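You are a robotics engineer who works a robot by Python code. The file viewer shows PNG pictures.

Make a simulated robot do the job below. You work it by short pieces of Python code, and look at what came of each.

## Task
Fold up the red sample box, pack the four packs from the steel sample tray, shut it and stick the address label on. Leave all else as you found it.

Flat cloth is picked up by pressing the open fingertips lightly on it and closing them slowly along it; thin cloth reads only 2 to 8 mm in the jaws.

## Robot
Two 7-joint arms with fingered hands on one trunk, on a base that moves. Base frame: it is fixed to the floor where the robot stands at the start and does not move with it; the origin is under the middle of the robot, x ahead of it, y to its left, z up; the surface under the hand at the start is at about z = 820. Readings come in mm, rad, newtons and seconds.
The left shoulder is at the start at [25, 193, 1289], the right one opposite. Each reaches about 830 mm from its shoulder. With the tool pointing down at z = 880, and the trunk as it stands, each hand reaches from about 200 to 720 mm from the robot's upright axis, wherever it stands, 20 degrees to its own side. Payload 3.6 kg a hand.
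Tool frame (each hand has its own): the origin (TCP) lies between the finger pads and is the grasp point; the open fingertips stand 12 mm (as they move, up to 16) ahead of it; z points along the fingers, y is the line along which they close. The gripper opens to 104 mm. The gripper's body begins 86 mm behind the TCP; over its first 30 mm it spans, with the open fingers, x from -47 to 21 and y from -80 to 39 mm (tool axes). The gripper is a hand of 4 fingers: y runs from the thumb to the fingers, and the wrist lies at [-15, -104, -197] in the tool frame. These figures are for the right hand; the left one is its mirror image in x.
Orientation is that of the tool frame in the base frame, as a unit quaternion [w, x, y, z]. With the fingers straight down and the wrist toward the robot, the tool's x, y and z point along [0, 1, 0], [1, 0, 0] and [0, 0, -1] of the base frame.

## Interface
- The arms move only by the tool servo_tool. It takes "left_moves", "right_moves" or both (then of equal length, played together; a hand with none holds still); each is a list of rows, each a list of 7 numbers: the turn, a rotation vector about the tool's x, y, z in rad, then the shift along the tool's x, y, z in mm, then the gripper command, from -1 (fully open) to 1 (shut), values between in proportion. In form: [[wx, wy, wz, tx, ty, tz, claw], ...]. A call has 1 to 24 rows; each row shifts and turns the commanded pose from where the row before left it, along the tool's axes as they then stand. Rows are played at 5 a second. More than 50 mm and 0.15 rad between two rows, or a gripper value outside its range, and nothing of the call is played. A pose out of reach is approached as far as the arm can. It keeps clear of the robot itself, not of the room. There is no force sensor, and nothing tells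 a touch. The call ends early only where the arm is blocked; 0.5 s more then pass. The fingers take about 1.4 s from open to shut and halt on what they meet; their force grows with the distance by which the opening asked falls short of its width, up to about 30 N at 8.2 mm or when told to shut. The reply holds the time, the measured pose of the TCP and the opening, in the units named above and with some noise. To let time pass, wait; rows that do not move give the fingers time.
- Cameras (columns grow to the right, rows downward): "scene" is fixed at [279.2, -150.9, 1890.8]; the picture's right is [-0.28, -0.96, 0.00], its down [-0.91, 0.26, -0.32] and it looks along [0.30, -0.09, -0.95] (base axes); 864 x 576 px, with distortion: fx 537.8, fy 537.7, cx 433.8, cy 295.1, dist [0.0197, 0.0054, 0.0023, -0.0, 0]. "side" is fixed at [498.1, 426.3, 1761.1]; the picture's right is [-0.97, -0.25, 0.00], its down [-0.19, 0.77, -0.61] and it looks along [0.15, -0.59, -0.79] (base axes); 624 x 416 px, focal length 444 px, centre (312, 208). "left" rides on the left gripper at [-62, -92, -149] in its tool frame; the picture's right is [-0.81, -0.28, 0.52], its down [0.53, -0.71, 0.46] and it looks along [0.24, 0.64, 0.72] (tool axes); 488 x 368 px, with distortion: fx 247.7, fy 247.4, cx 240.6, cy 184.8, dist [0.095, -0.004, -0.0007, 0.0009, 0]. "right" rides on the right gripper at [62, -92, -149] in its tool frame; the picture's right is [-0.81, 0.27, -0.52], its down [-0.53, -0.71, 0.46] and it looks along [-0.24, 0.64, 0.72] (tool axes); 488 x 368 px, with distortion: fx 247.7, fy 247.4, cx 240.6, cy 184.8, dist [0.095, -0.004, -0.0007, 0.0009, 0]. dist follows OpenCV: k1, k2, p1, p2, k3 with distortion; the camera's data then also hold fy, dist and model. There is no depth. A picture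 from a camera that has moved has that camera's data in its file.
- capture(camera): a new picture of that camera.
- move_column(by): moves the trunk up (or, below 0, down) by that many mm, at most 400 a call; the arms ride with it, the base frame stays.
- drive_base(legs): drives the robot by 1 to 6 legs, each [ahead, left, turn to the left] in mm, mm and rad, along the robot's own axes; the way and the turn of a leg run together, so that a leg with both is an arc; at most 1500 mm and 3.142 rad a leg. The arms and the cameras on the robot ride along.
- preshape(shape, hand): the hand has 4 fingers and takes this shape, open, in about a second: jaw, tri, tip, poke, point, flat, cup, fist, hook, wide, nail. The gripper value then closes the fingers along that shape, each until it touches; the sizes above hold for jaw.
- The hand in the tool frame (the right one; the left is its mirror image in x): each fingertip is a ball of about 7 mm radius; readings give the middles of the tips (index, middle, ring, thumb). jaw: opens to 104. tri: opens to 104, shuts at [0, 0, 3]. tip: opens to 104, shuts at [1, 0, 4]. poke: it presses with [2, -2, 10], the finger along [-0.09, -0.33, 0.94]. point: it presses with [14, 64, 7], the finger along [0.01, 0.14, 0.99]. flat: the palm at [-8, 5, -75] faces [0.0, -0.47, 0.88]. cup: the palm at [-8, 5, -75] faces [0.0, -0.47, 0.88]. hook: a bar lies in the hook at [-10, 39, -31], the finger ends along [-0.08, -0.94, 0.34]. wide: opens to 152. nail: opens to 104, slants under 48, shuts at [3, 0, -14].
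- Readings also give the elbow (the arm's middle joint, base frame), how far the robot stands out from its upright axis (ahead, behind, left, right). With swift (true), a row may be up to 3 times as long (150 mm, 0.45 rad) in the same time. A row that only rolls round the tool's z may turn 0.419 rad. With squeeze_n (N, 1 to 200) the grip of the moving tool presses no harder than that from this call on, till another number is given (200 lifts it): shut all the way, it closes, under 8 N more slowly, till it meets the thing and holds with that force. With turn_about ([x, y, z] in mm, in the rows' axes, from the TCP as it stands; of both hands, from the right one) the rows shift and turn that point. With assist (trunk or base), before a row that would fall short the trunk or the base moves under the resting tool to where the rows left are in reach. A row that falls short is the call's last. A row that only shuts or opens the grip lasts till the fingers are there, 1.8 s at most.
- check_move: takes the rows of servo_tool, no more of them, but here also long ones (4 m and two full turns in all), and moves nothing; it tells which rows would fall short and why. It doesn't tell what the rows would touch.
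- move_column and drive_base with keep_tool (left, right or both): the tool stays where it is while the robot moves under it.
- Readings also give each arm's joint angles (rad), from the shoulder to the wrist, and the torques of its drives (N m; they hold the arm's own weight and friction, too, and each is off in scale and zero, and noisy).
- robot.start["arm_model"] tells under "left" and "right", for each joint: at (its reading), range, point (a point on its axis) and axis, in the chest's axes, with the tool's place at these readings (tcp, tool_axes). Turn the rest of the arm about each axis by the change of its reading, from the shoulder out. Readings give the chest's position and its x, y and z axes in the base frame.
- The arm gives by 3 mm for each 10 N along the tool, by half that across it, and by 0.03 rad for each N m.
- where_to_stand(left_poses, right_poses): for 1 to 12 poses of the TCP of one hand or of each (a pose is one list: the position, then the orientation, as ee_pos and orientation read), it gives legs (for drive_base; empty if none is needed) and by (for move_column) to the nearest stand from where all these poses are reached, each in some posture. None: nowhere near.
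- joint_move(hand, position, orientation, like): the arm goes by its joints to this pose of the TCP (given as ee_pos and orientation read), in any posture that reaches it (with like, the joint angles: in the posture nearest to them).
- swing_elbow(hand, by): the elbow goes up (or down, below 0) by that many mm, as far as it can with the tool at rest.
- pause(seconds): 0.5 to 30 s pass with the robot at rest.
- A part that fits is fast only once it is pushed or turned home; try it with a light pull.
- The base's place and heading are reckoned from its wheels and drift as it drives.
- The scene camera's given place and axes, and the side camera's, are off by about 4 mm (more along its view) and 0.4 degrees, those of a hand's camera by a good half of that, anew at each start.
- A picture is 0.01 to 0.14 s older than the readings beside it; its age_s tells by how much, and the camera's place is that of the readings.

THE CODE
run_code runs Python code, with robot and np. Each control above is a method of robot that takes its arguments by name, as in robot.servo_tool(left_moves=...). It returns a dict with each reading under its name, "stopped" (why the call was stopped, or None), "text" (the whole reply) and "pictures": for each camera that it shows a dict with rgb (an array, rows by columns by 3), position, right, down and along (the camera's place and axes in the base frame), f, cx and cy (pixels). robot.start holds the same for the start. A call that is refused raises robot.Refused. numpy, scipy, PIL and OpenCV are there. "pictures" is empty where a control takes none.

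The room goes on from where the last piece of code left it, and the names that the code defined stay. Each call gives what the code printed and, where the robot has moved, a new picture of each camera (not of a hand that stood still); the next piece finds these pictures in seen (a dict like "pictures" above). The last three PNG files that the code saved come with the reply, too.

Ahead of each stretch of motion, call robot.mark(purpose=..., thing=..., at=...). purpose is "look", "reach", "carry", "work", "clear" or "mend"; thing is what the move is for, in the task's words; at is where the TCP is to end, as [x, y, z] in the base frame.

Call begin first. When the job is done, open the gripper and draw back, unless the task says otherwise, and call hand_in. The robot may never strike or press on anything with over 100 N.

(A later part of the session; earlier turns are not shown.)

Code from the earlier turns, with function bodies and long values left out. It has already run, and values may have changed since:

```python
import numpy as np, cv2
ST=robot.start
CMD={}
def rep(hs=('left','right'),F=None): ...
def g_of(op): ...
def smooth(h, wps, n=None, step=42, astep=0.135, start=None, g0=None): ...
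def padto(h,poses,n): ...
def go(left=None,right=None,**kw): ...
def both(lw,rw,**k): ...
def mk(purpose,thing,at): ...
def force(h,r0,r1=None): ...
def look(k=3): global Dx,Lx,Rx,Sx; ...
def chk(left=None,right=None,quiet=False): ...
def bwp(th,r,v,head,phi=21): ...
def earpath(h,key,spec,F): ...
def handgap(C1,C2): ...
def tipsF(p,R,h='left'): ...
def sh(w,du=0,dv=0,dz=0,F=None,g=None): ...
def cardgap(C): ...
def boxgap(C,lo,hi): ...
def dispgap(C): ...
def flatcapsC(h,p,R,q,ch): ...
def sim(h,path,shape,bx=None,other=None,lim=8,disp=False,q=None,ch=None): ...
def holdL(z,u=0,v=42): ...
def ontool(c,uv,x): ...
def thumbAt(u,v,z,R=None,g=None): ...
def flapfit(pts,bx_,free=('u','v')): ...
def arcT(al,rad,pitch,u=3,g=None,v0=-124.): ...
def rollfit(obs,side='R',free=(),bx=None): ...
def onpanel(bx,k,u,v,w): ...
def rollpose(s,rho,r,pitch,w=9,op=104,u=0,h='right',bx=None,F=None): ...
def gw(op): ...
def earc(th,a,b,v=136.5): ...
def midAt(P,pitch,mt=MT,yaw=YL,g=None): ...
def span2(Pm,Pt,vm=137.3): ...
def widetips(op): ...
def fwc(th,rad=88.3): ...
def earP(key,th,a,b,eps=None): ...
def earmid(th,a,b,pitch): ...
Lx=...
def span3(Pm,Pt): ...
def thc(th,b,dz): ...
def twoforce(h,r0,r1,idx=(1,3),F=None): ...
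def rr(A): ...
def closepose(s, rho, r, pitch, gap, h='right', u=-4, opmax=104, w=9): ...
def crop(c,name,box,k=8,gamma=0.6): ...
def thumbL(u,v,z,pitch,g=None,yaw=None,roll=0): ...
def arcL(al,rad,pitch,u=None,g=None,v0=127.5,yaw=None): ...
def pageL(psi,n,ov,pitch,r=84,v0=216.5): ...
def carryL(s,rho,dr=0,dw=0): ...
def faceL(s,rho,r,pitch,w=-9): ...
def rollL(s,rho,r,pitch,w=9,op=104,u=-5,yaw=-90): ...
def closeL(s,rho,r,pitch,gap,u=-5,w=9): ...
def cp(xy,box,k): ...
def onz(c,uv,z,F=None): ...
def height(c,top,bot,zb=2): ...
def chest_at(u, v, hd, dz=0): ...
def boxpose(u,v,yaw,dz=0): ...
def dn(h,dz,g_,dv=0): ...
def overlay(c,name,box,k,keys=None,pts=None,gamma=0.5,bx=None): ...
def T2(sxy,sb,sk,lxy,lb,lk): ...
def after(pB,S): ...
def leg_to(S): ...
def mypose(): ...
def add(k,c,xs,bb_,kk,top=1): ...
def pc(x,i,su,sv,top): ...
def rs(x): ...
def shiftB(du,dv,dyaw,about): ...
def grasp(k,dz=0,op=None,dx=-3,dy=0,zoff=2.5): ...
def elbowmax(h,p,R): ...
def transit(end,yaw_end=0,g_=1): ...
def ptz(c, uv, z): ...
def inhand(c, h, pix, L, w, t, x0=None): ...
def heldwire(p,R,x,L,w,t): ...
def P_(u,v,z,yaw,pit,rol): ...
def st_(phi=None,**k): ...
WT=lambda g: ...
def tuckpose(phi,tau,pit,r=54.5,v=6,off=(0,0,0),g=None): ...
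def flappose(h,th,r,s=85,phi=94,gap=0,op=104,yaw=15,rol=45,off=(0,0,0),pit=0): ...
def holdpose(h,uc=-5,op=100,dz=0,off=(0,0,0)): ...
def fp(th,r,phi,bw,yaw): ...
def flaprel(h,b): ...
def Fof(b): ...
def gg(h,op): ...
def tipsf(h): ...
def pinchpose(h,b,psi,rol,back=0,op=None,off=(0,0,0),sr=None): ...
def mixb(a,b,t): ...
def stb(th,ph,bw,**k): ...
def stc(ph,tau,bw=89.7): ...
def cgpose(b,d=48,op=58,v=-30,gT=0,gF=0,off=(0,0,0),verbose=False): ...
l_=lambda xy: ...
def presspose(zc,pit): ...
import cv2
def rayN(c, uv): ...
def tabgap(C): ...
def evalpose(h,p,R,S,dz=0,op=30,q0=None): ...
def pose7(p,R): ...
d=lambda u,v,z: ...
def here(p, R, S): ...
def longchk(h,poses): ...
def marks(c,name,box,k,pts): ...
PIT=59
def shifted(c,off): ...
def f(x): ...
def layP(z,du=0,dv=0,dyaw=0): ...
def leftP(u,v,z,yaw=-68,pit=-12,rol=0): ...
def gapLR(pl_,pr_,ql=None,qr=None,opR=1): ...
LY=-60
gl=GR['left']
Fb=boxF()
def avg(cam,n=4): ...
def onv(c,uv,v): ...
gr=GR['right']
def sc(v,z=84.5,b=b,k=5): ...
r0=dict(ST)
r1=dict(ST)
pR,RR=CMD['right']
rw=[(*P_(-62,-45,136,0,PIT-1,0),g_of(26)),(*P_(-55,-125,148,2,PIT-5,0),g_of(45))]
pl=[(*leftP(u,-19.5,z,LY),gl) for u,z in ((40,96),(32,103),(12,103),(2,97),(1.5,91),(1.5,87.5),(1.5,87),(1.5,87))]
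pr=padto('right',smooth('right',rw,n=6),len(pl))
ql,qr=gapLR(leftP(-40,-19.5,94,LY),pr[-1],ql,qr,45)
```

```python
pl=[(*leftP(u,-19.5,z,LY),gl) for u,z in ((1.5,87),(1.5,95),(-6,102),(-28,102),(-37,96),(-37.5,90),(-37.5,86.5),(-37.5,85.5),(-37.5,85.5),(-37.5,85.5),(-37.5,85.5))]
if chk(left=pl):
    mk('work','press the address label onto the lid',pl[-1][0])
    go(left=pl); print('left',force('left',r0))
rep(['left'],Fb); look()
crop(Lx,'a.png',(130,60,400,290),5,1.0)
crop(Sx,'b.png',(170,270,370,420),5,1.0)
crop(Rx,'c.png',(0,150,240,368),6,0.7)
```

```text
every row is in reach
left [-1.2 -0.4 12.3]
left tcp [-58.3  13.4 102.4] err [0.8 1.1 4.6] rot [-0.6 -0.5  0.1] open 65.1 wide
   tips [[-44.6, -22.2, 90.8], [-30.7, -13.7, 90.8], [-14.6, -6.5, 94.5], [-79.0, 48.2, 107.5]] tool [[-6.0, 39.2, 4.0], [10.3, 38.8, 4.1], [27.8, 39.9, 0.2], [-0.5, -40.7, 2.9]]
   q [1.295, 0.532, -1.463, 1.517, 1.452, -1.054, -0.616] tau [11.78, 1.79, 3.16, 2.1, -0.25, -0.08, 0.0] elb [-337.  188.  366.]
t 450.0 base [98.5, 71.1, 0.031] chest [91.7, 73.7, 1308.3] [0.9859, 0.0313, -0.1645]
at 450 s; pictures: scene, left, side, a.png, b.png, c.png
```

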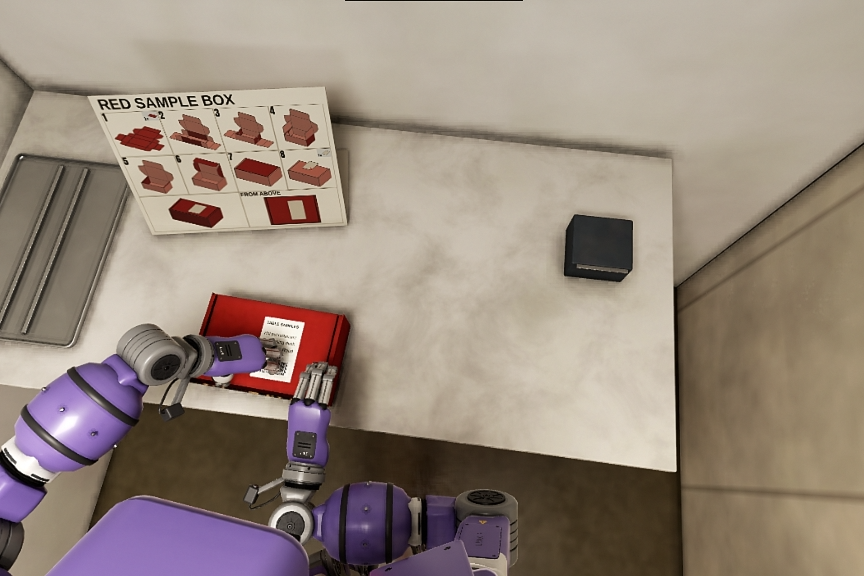

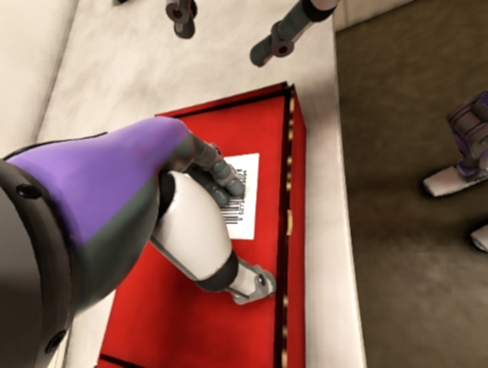

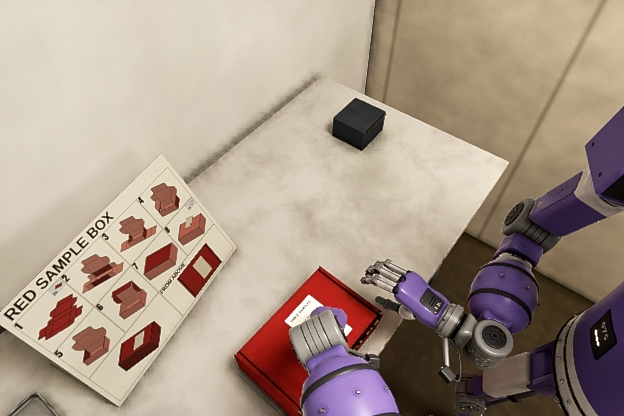

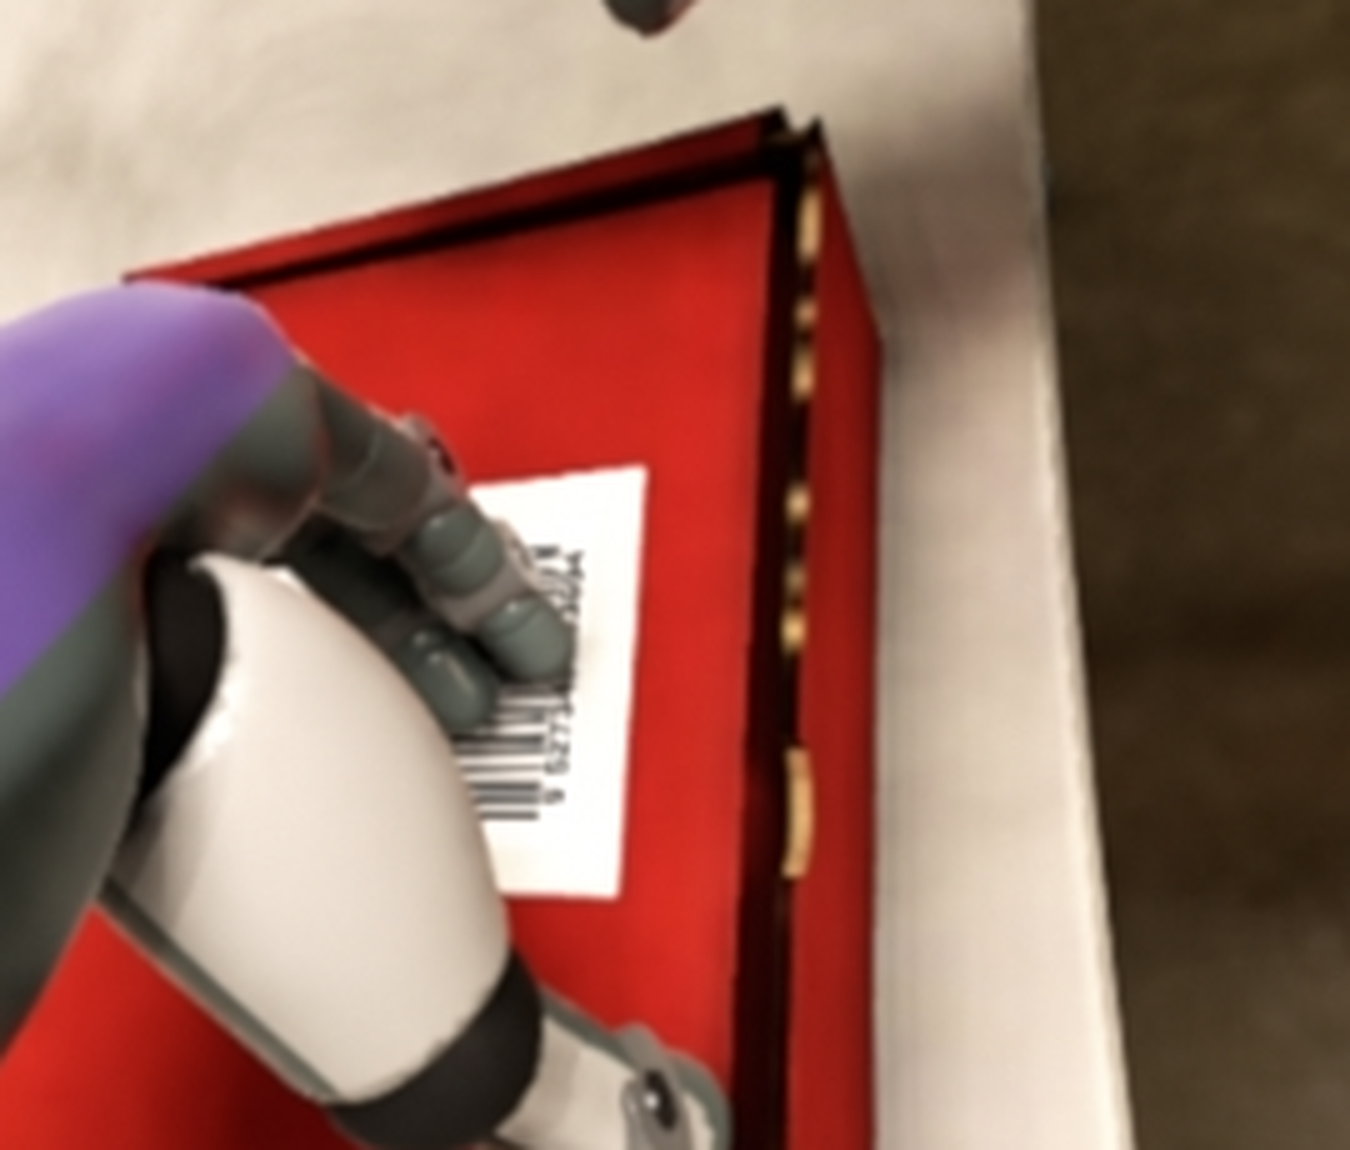

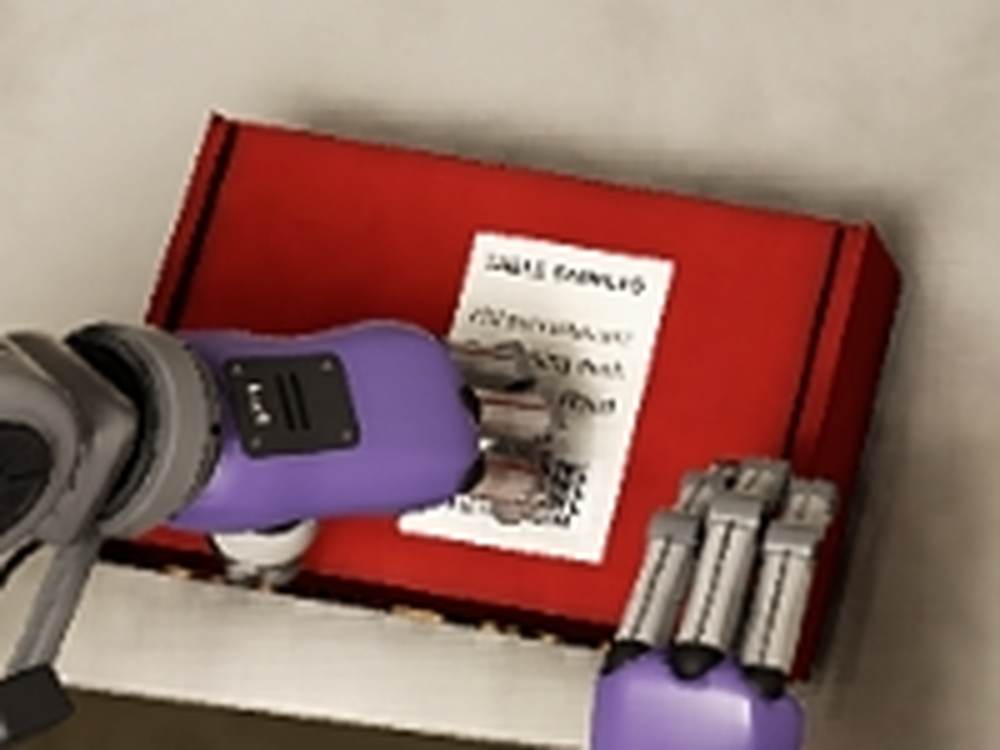

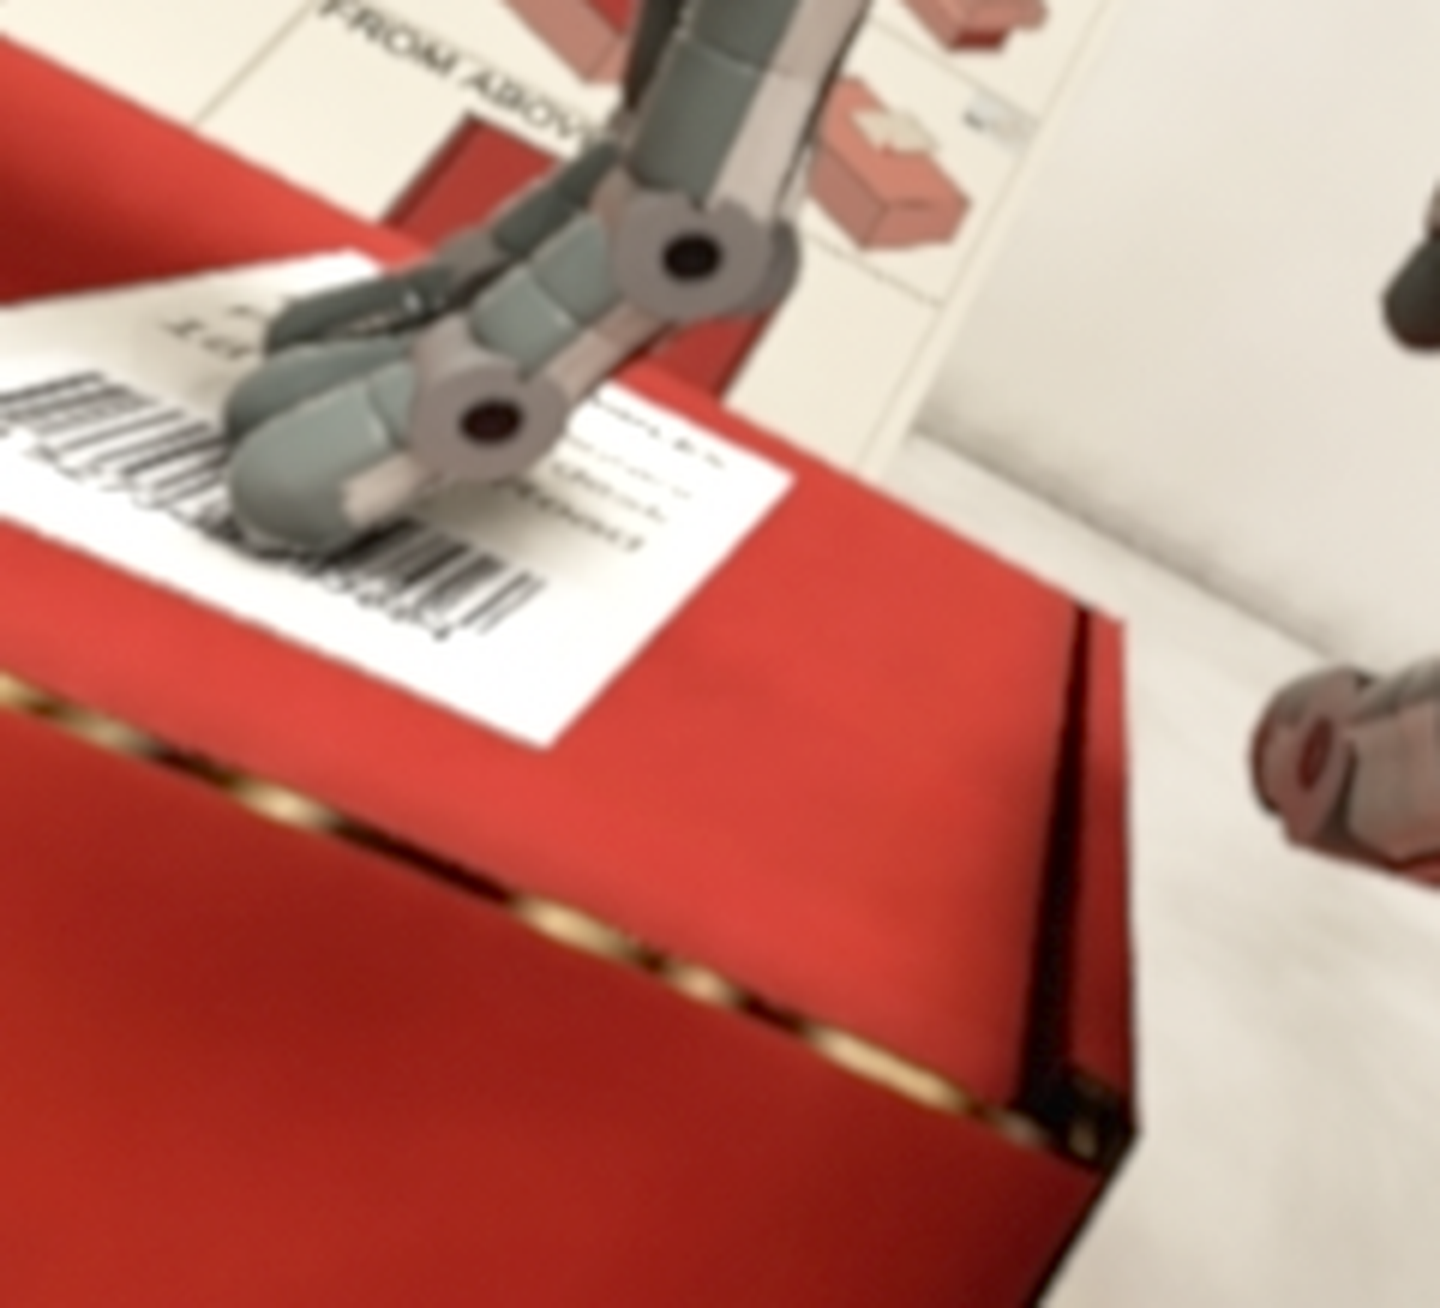

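```python
pl=[(*leftP(u,v,z,LY),g) for u,v,z,g in ((-37.5,-19.5,91,gl),(-37.5,-19.5,101,gl),(-38,-12,120,gw(75)),(-40,8,142,gw(90)),(-43,35,160,gw(105)),(-45,50,168,gw(115)))]
if chk(left=pl):
    mk('clear','address label',pl[-1][0])
    go(left=pl)
rep(['left'],Fb); look()
crop(Lx,'a.png',(100,40,400,330),4,1.0)
crop(Sx,'b.png',(170,270,370,420),5,1.0)
crop(Rx,'c.png',(0,150,240,368),6,0.9)
```

```text
every row is in reach
left tcp [-66.5  83.3 179.3] err [ 0.1  1.5 -1. ] rot [0.1 0.2 0. ] open 114.3 wide
   tips [[-41.1, 26.7, 165.9], [-25.9, 32.6, 164.9], [-10.5, 41.5, 168.3], [-97.3, 138.7, 194.6]] tool [[-6.3, 63.1, 0.1], [9.8, 65.7, 0.5], [27.6, 65.0, -2.8], [1.0, -65.2, -1.6]]
   q [1.417, 0.672, -1.384, 1.541, 1.609, -1.215, -0.731] tau [15.66, 0.53, 6.62, 2.67, 0.41, 0.35, 0.11] elb [-361.  222.  404.]
t 452.3 base [98.5, 71.1, 0.031] chest [92.3, 73.6, 1308.5] [0.986, 0.0313, -0.1641]
at 452 s; pictures: scene, left, side, a.png, b.png, c.png
```

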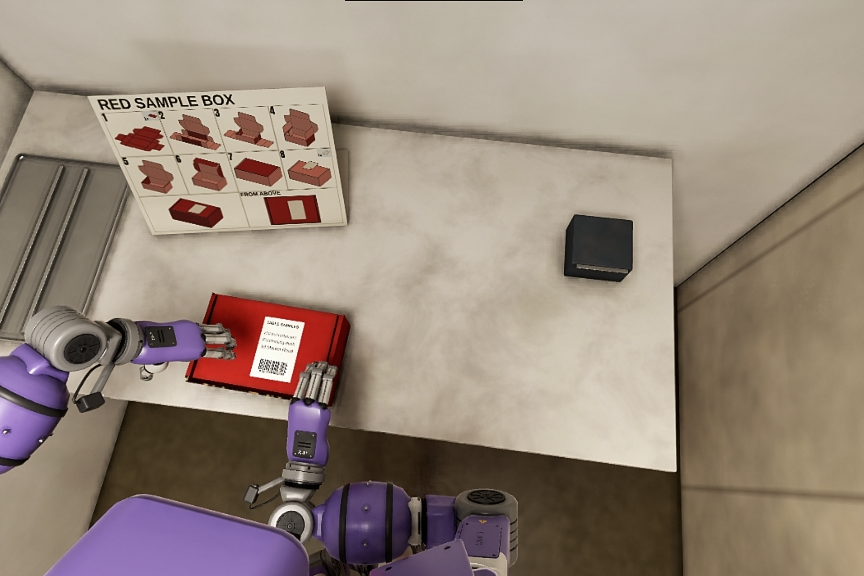

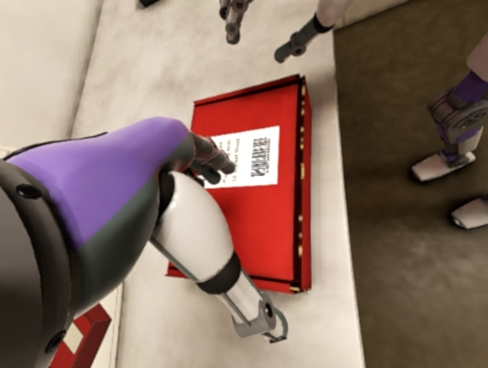

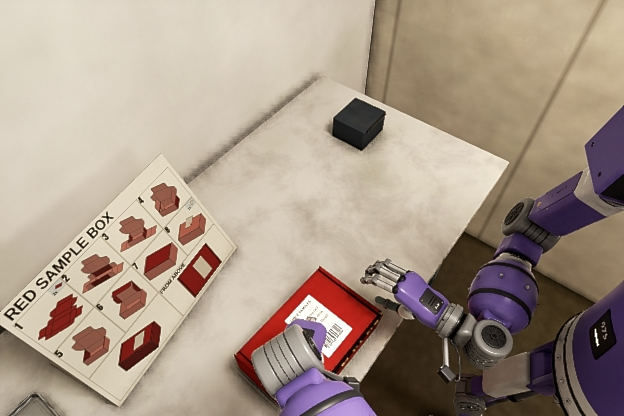

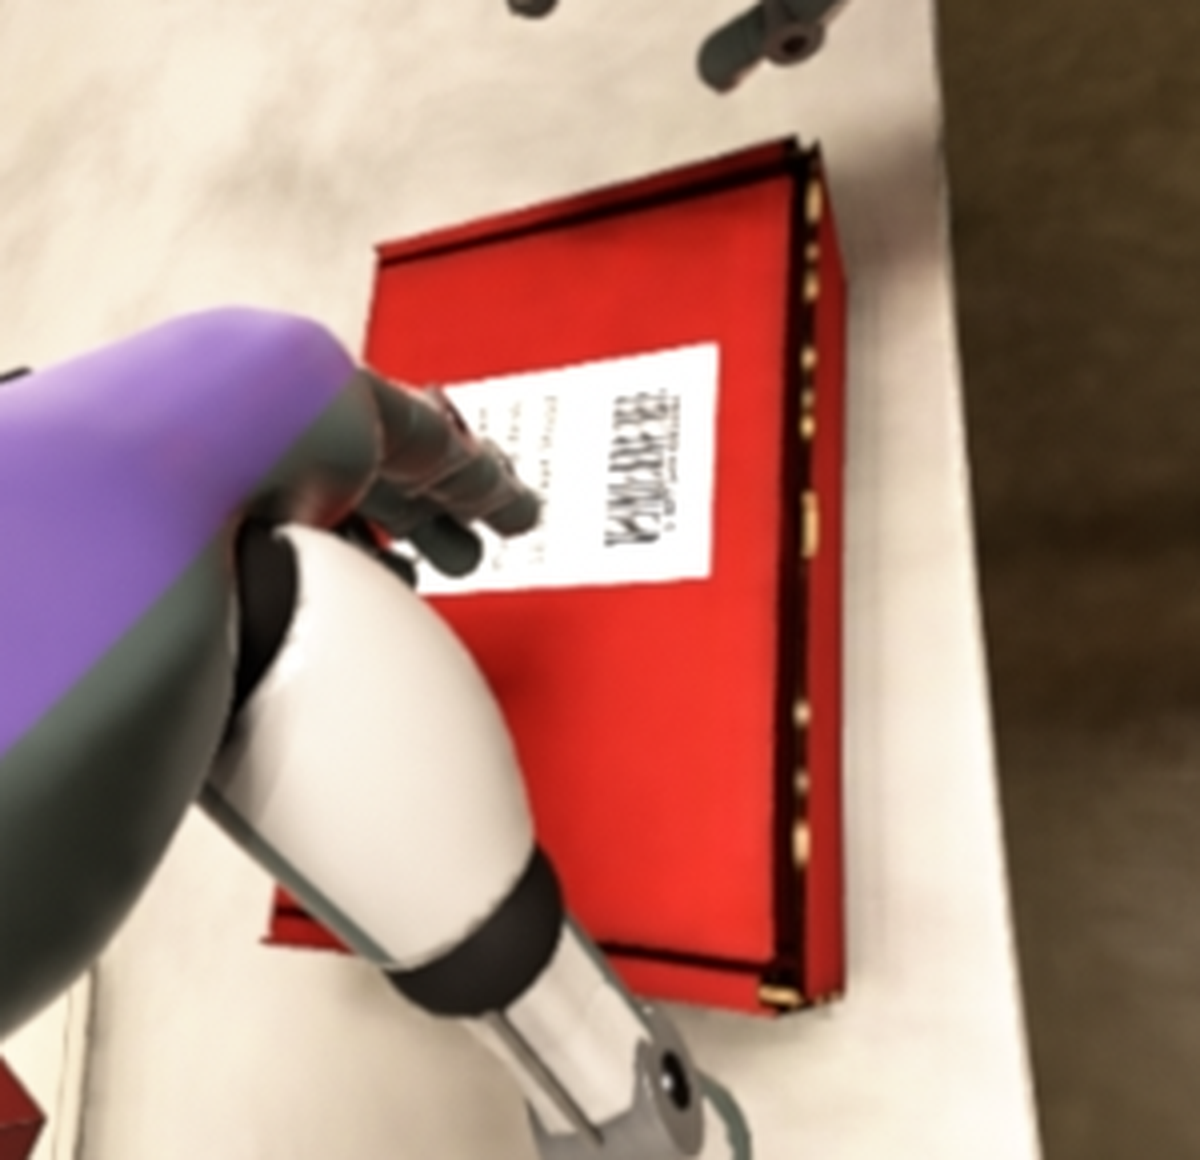

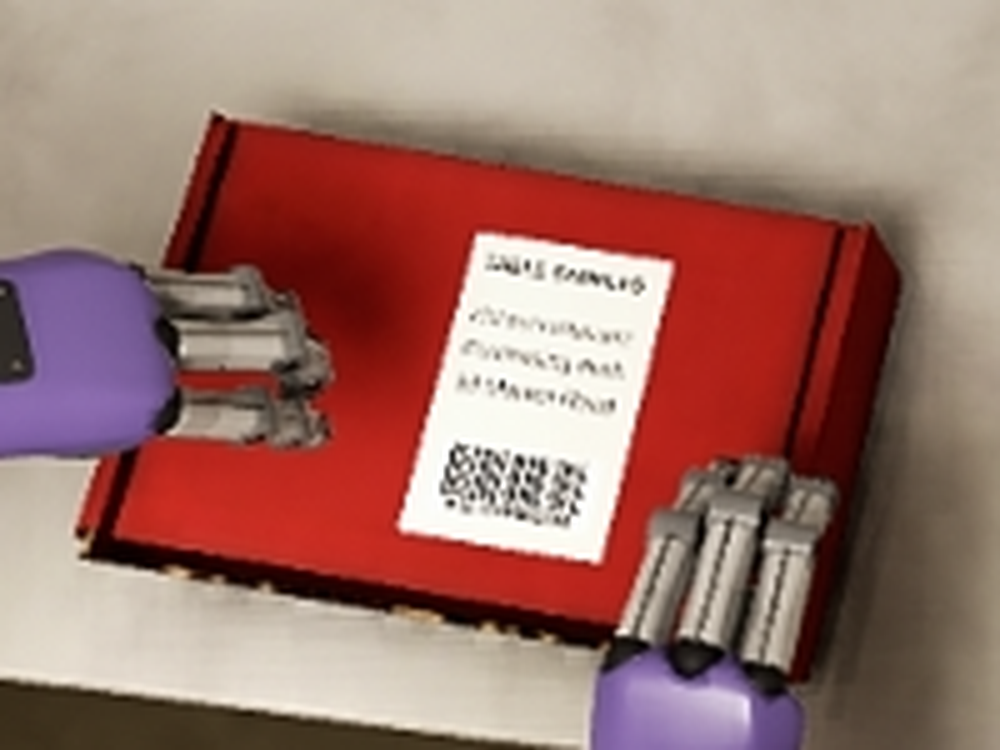

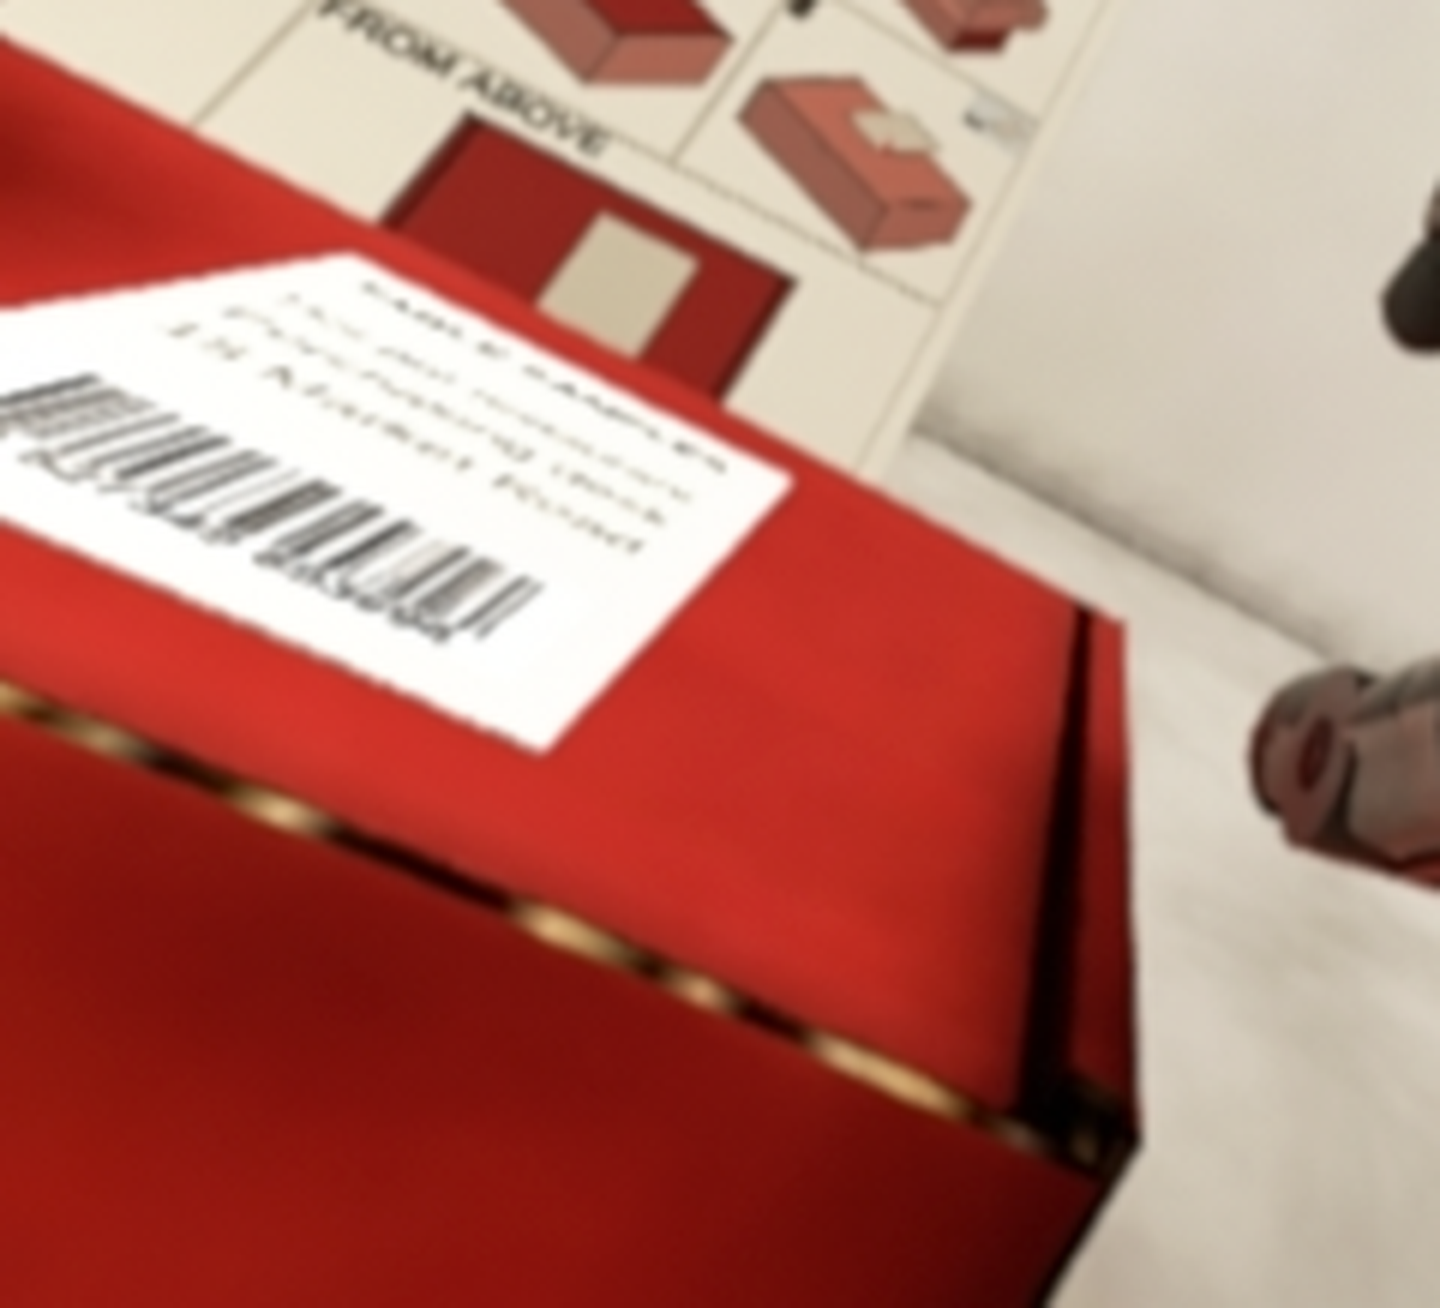

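```python
pL,RL=CMD['left']
lw=[(pL+Fb.R@[-15,95,35],RL,-1.0)]
rw=[(*P_(-45,-235,195,8,42,0),-1.0)]
pp=both(lw,rw,step=30)
if chk(**pp):
    mk('clear','red sample box',pp['right'][-1][0])
    go(**pp)
rep(['left','right'],Fb); look()
crop(Sx,'a.png',(170,270,370,420),5,1.0)
crop(Dx,'b.png',(215,250,400,416),5,1.0)
crop(Sx,'c.png',(0,0,864,576),2,1.0)
b=np.array((170,270))
L4=[sc(v) for v in ((476,232),(674,261),(602,563),(398,528))]; print(L4,np.mean(L4,0))
print('box',[sc(v) for v in ((214,111),(868,223),(75,531))])
```

```text
every row is in reach
left tcp [-82.9 176.9 213.2] err [-1.3  0.1 -2.1] rot [0.  0.1 0. ] open 152.1 wide
   tips [[-47.0, 101.7, 209.5], [-31.1, 110.0, 208.4], [-15.4, 115.9, 211.8], [-121.5, 245.4, 245.4]] tool [[-6.5, 82.0, -13.7], [11.4, 83.0, -12.8], [27.9, 84.9, -16.8], [0.7, -83.6, -15.1]]
   q [1.477, 0.782, -1.33, 1.391, 1.738, -1.339, -0.977] tau [16.85, 1.44, 7.12, 2.47, 0.45, 0.06, 0.11] elb [-389.  243.  428.]
right tcp [ -44.4 -234.6  196.8] err [0.6 0.4 1.8] rot [-0.3  0.1  0.2] open 96.3 jaw
   tips [[-0.7, -222.2, 232.8], [3.2, -238.9, 232.1], [2.0, -256.0, 234.3], [-86.2, -241.0, 156.1]] tool [[5.9, 57.6, 3.3], [-11.1, 58.2, 4.8], [-27.9, 56.9, 0.8], [-0.2, -58.6, 2.1]]
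   q [0.23, 0.831, -1.084, 2.487, 2.173, 1.653, -1.717] tau [5.1, 4.48, 2.04, 5.54, -0.89, -0.02, 0.02] elb [-205. -563.  255.]
t 454.0 base [98.5, 71.1, 0.031] chest [91.9, 74.2, 1307.4] [0.9856, 0.0312, -0.166]
[array([55.3, 15.7, 84.5]), array([ 57. , -61.5,  84.5]), array([-58.8, -64.3,  84.5]), array([-59. ,  12.9,  84.5])] [ -1.375 -24.3    84.5  ]
box [array([ 85.2, 128.6,  84.5]), array([  84.2, -130.7,   84.5]), array([-80. , 129. ,  84.5])]
at 456 s; pictures: scene, right, left, side, a.png, b.png, c.png
```

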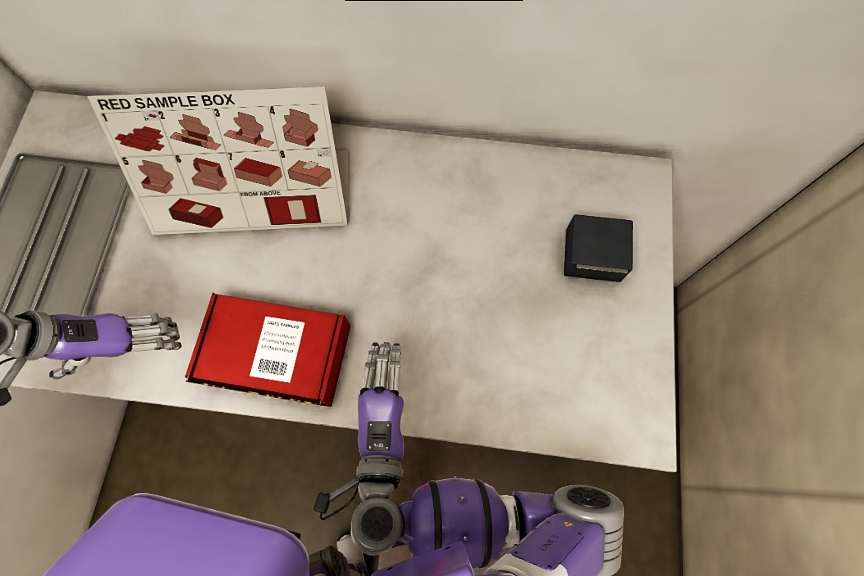

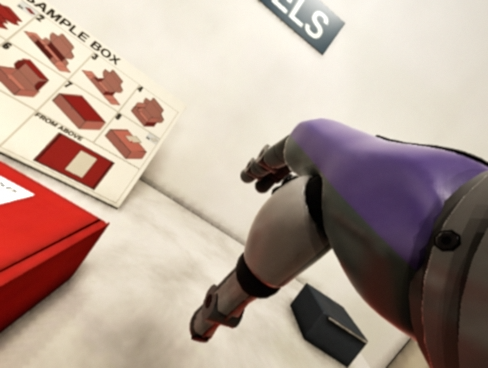

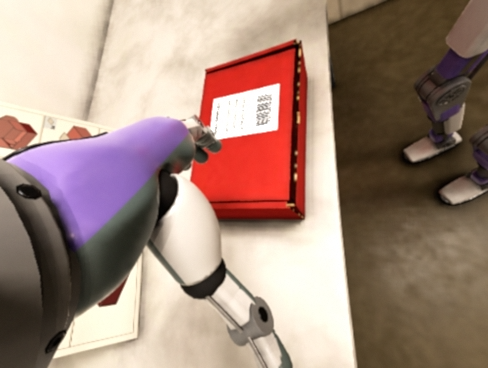

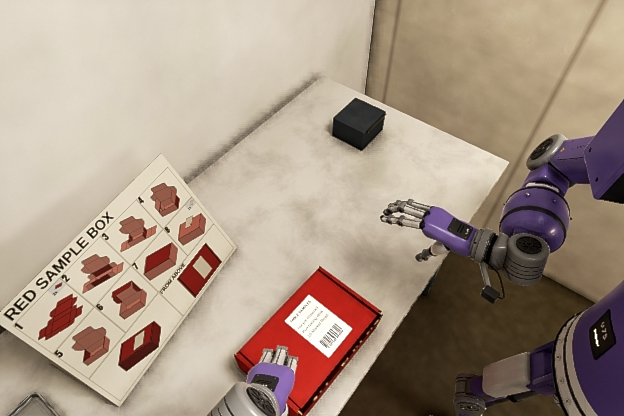

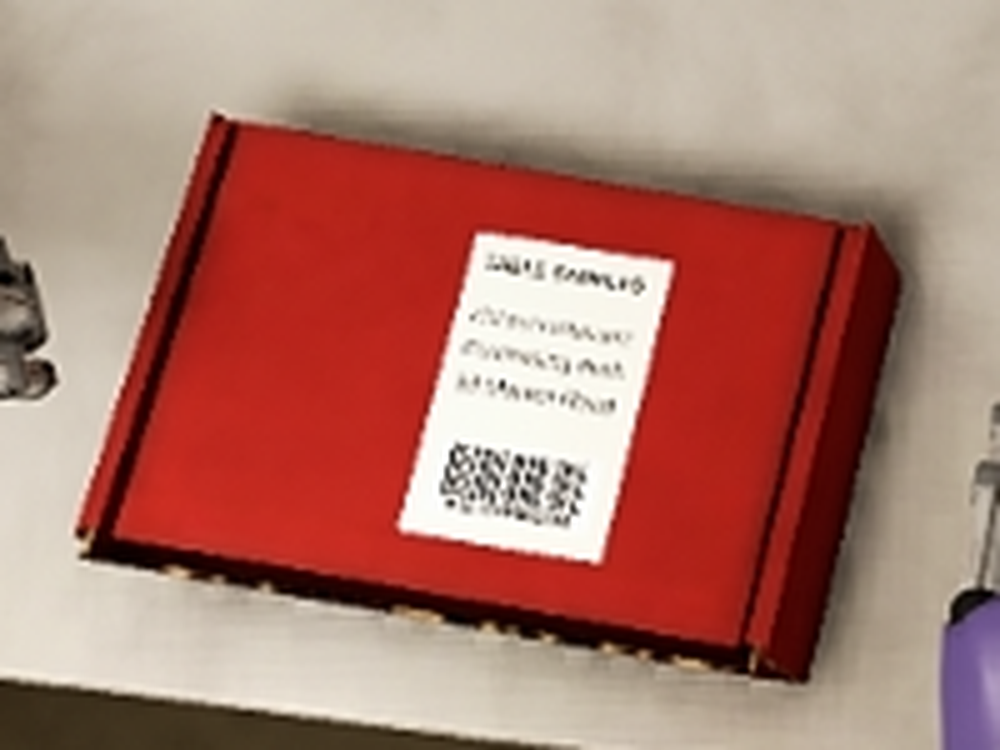

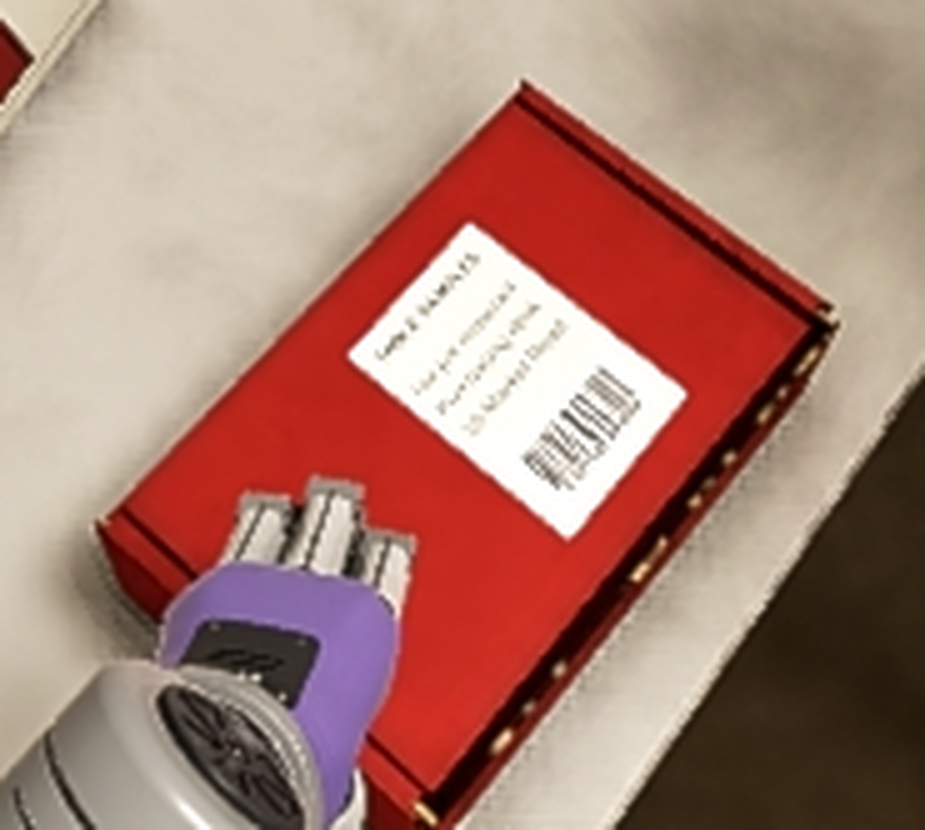

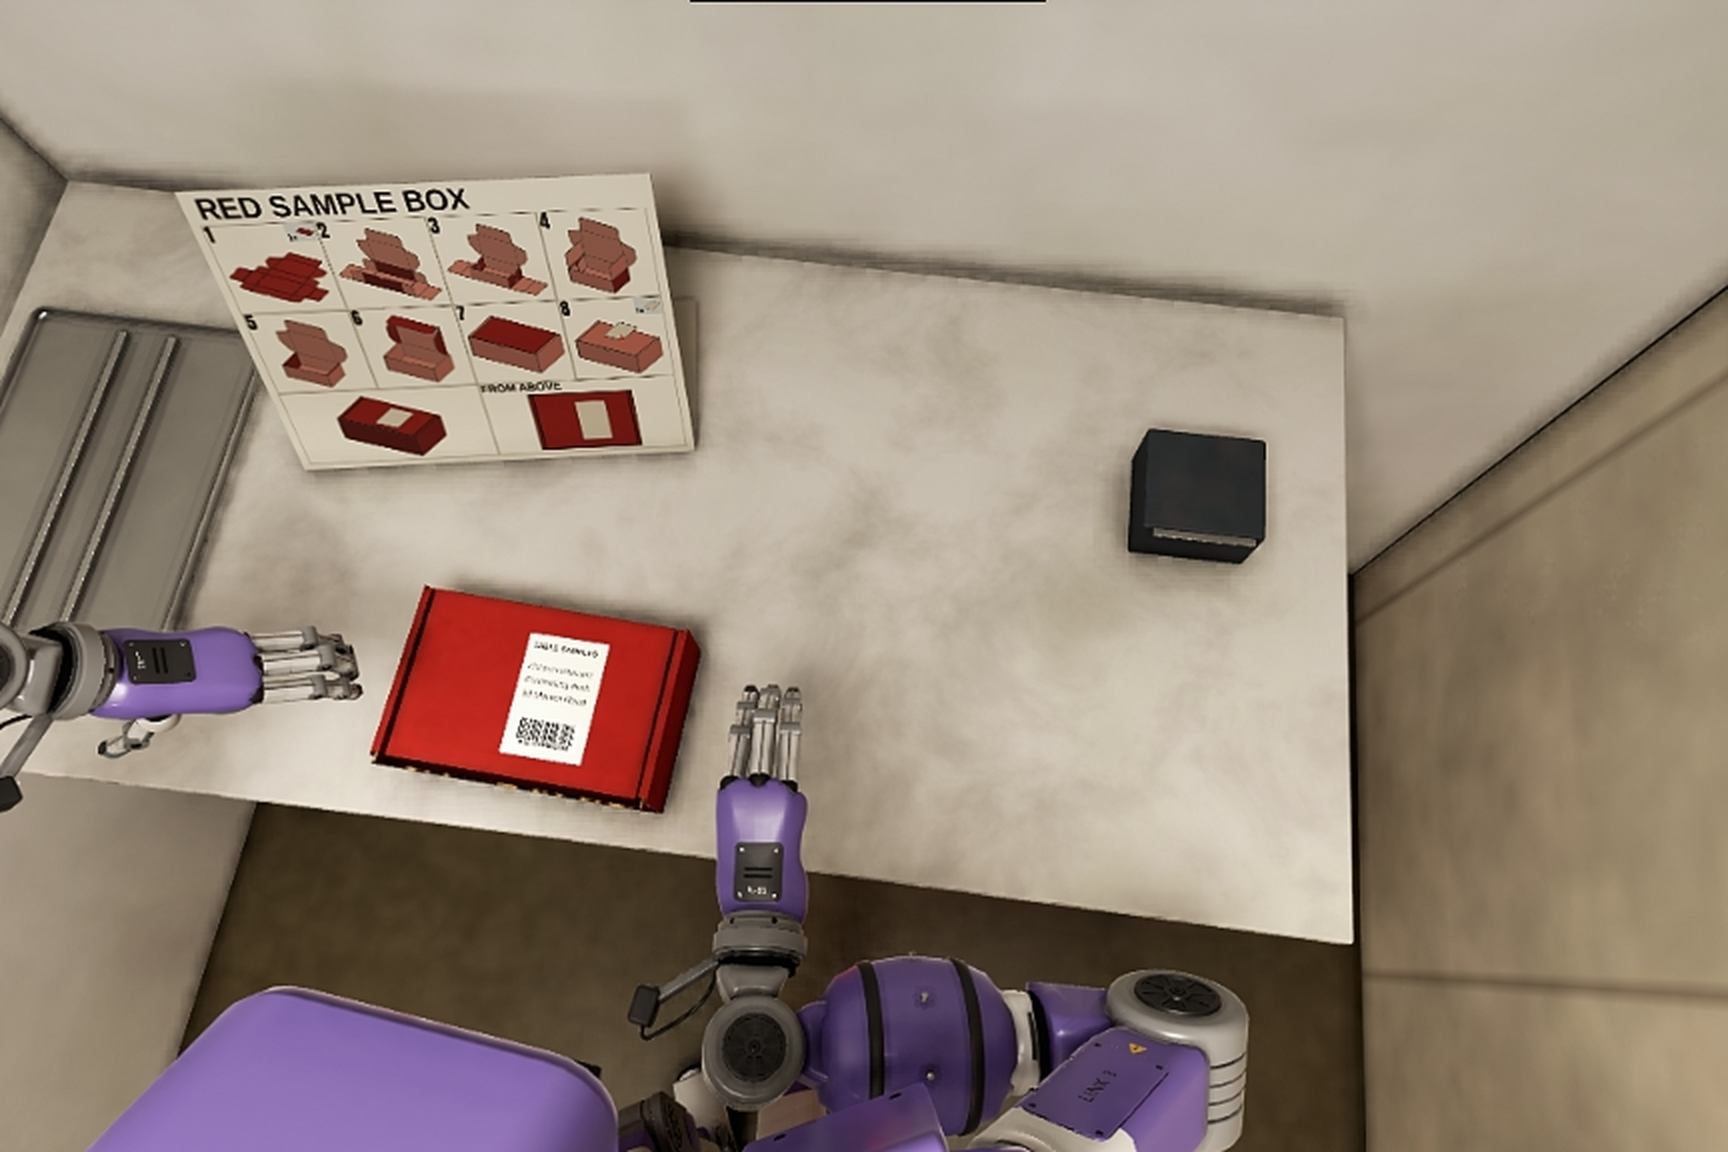

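```python
from PIL import Image
s0=robot.start['pictures']['scene']['rgb']; s1=Sx['rgb']
Image.fromarray(np.vstack([s0,s1])).resize((1080,1440)).save('a.png')
g=lambda a:cv2.cvtColor(a,cv2.COLOR_RGB2GRAY).astype(np.float32)
for nm,(x0,y0,x1,y1) in dict(card=(120,95,330,190),tray=(5,148,95,175),dispenser=(558,208,640,226)).items():
    t=g(s0)[y0:y1,x0:x1]; m=4; w=g(s1)[y0-m:y1+m,x0-m:x1+m]
    r=cv2.matchTemplate(w,t,cv2.TM_CCOEFF_NORMED); i=np.unravel_index(r.argmax(),r.shape); print(nm,i[1]-m,i[0]-m,round(float(r.max()),2))
```

```text
card 0 0 0.98
tray 0 0 0.83
dispenser 0 0 1.0
at 456 s; pictures: a.png
```

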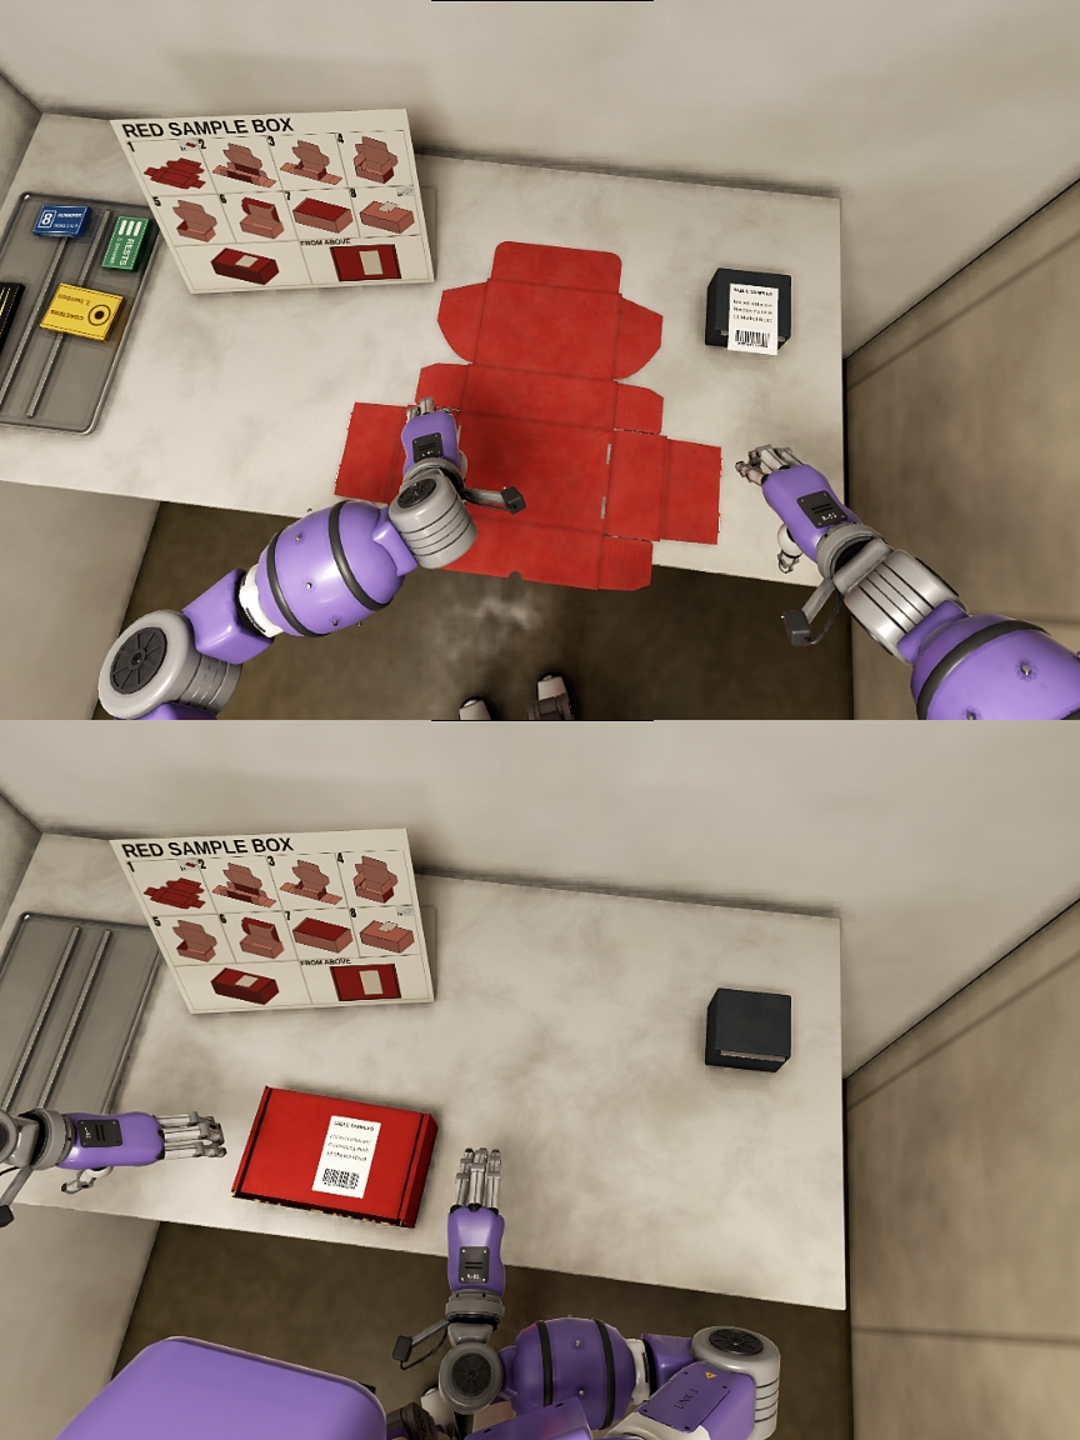

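Request:
hand_in()

```text
Handed in.
```

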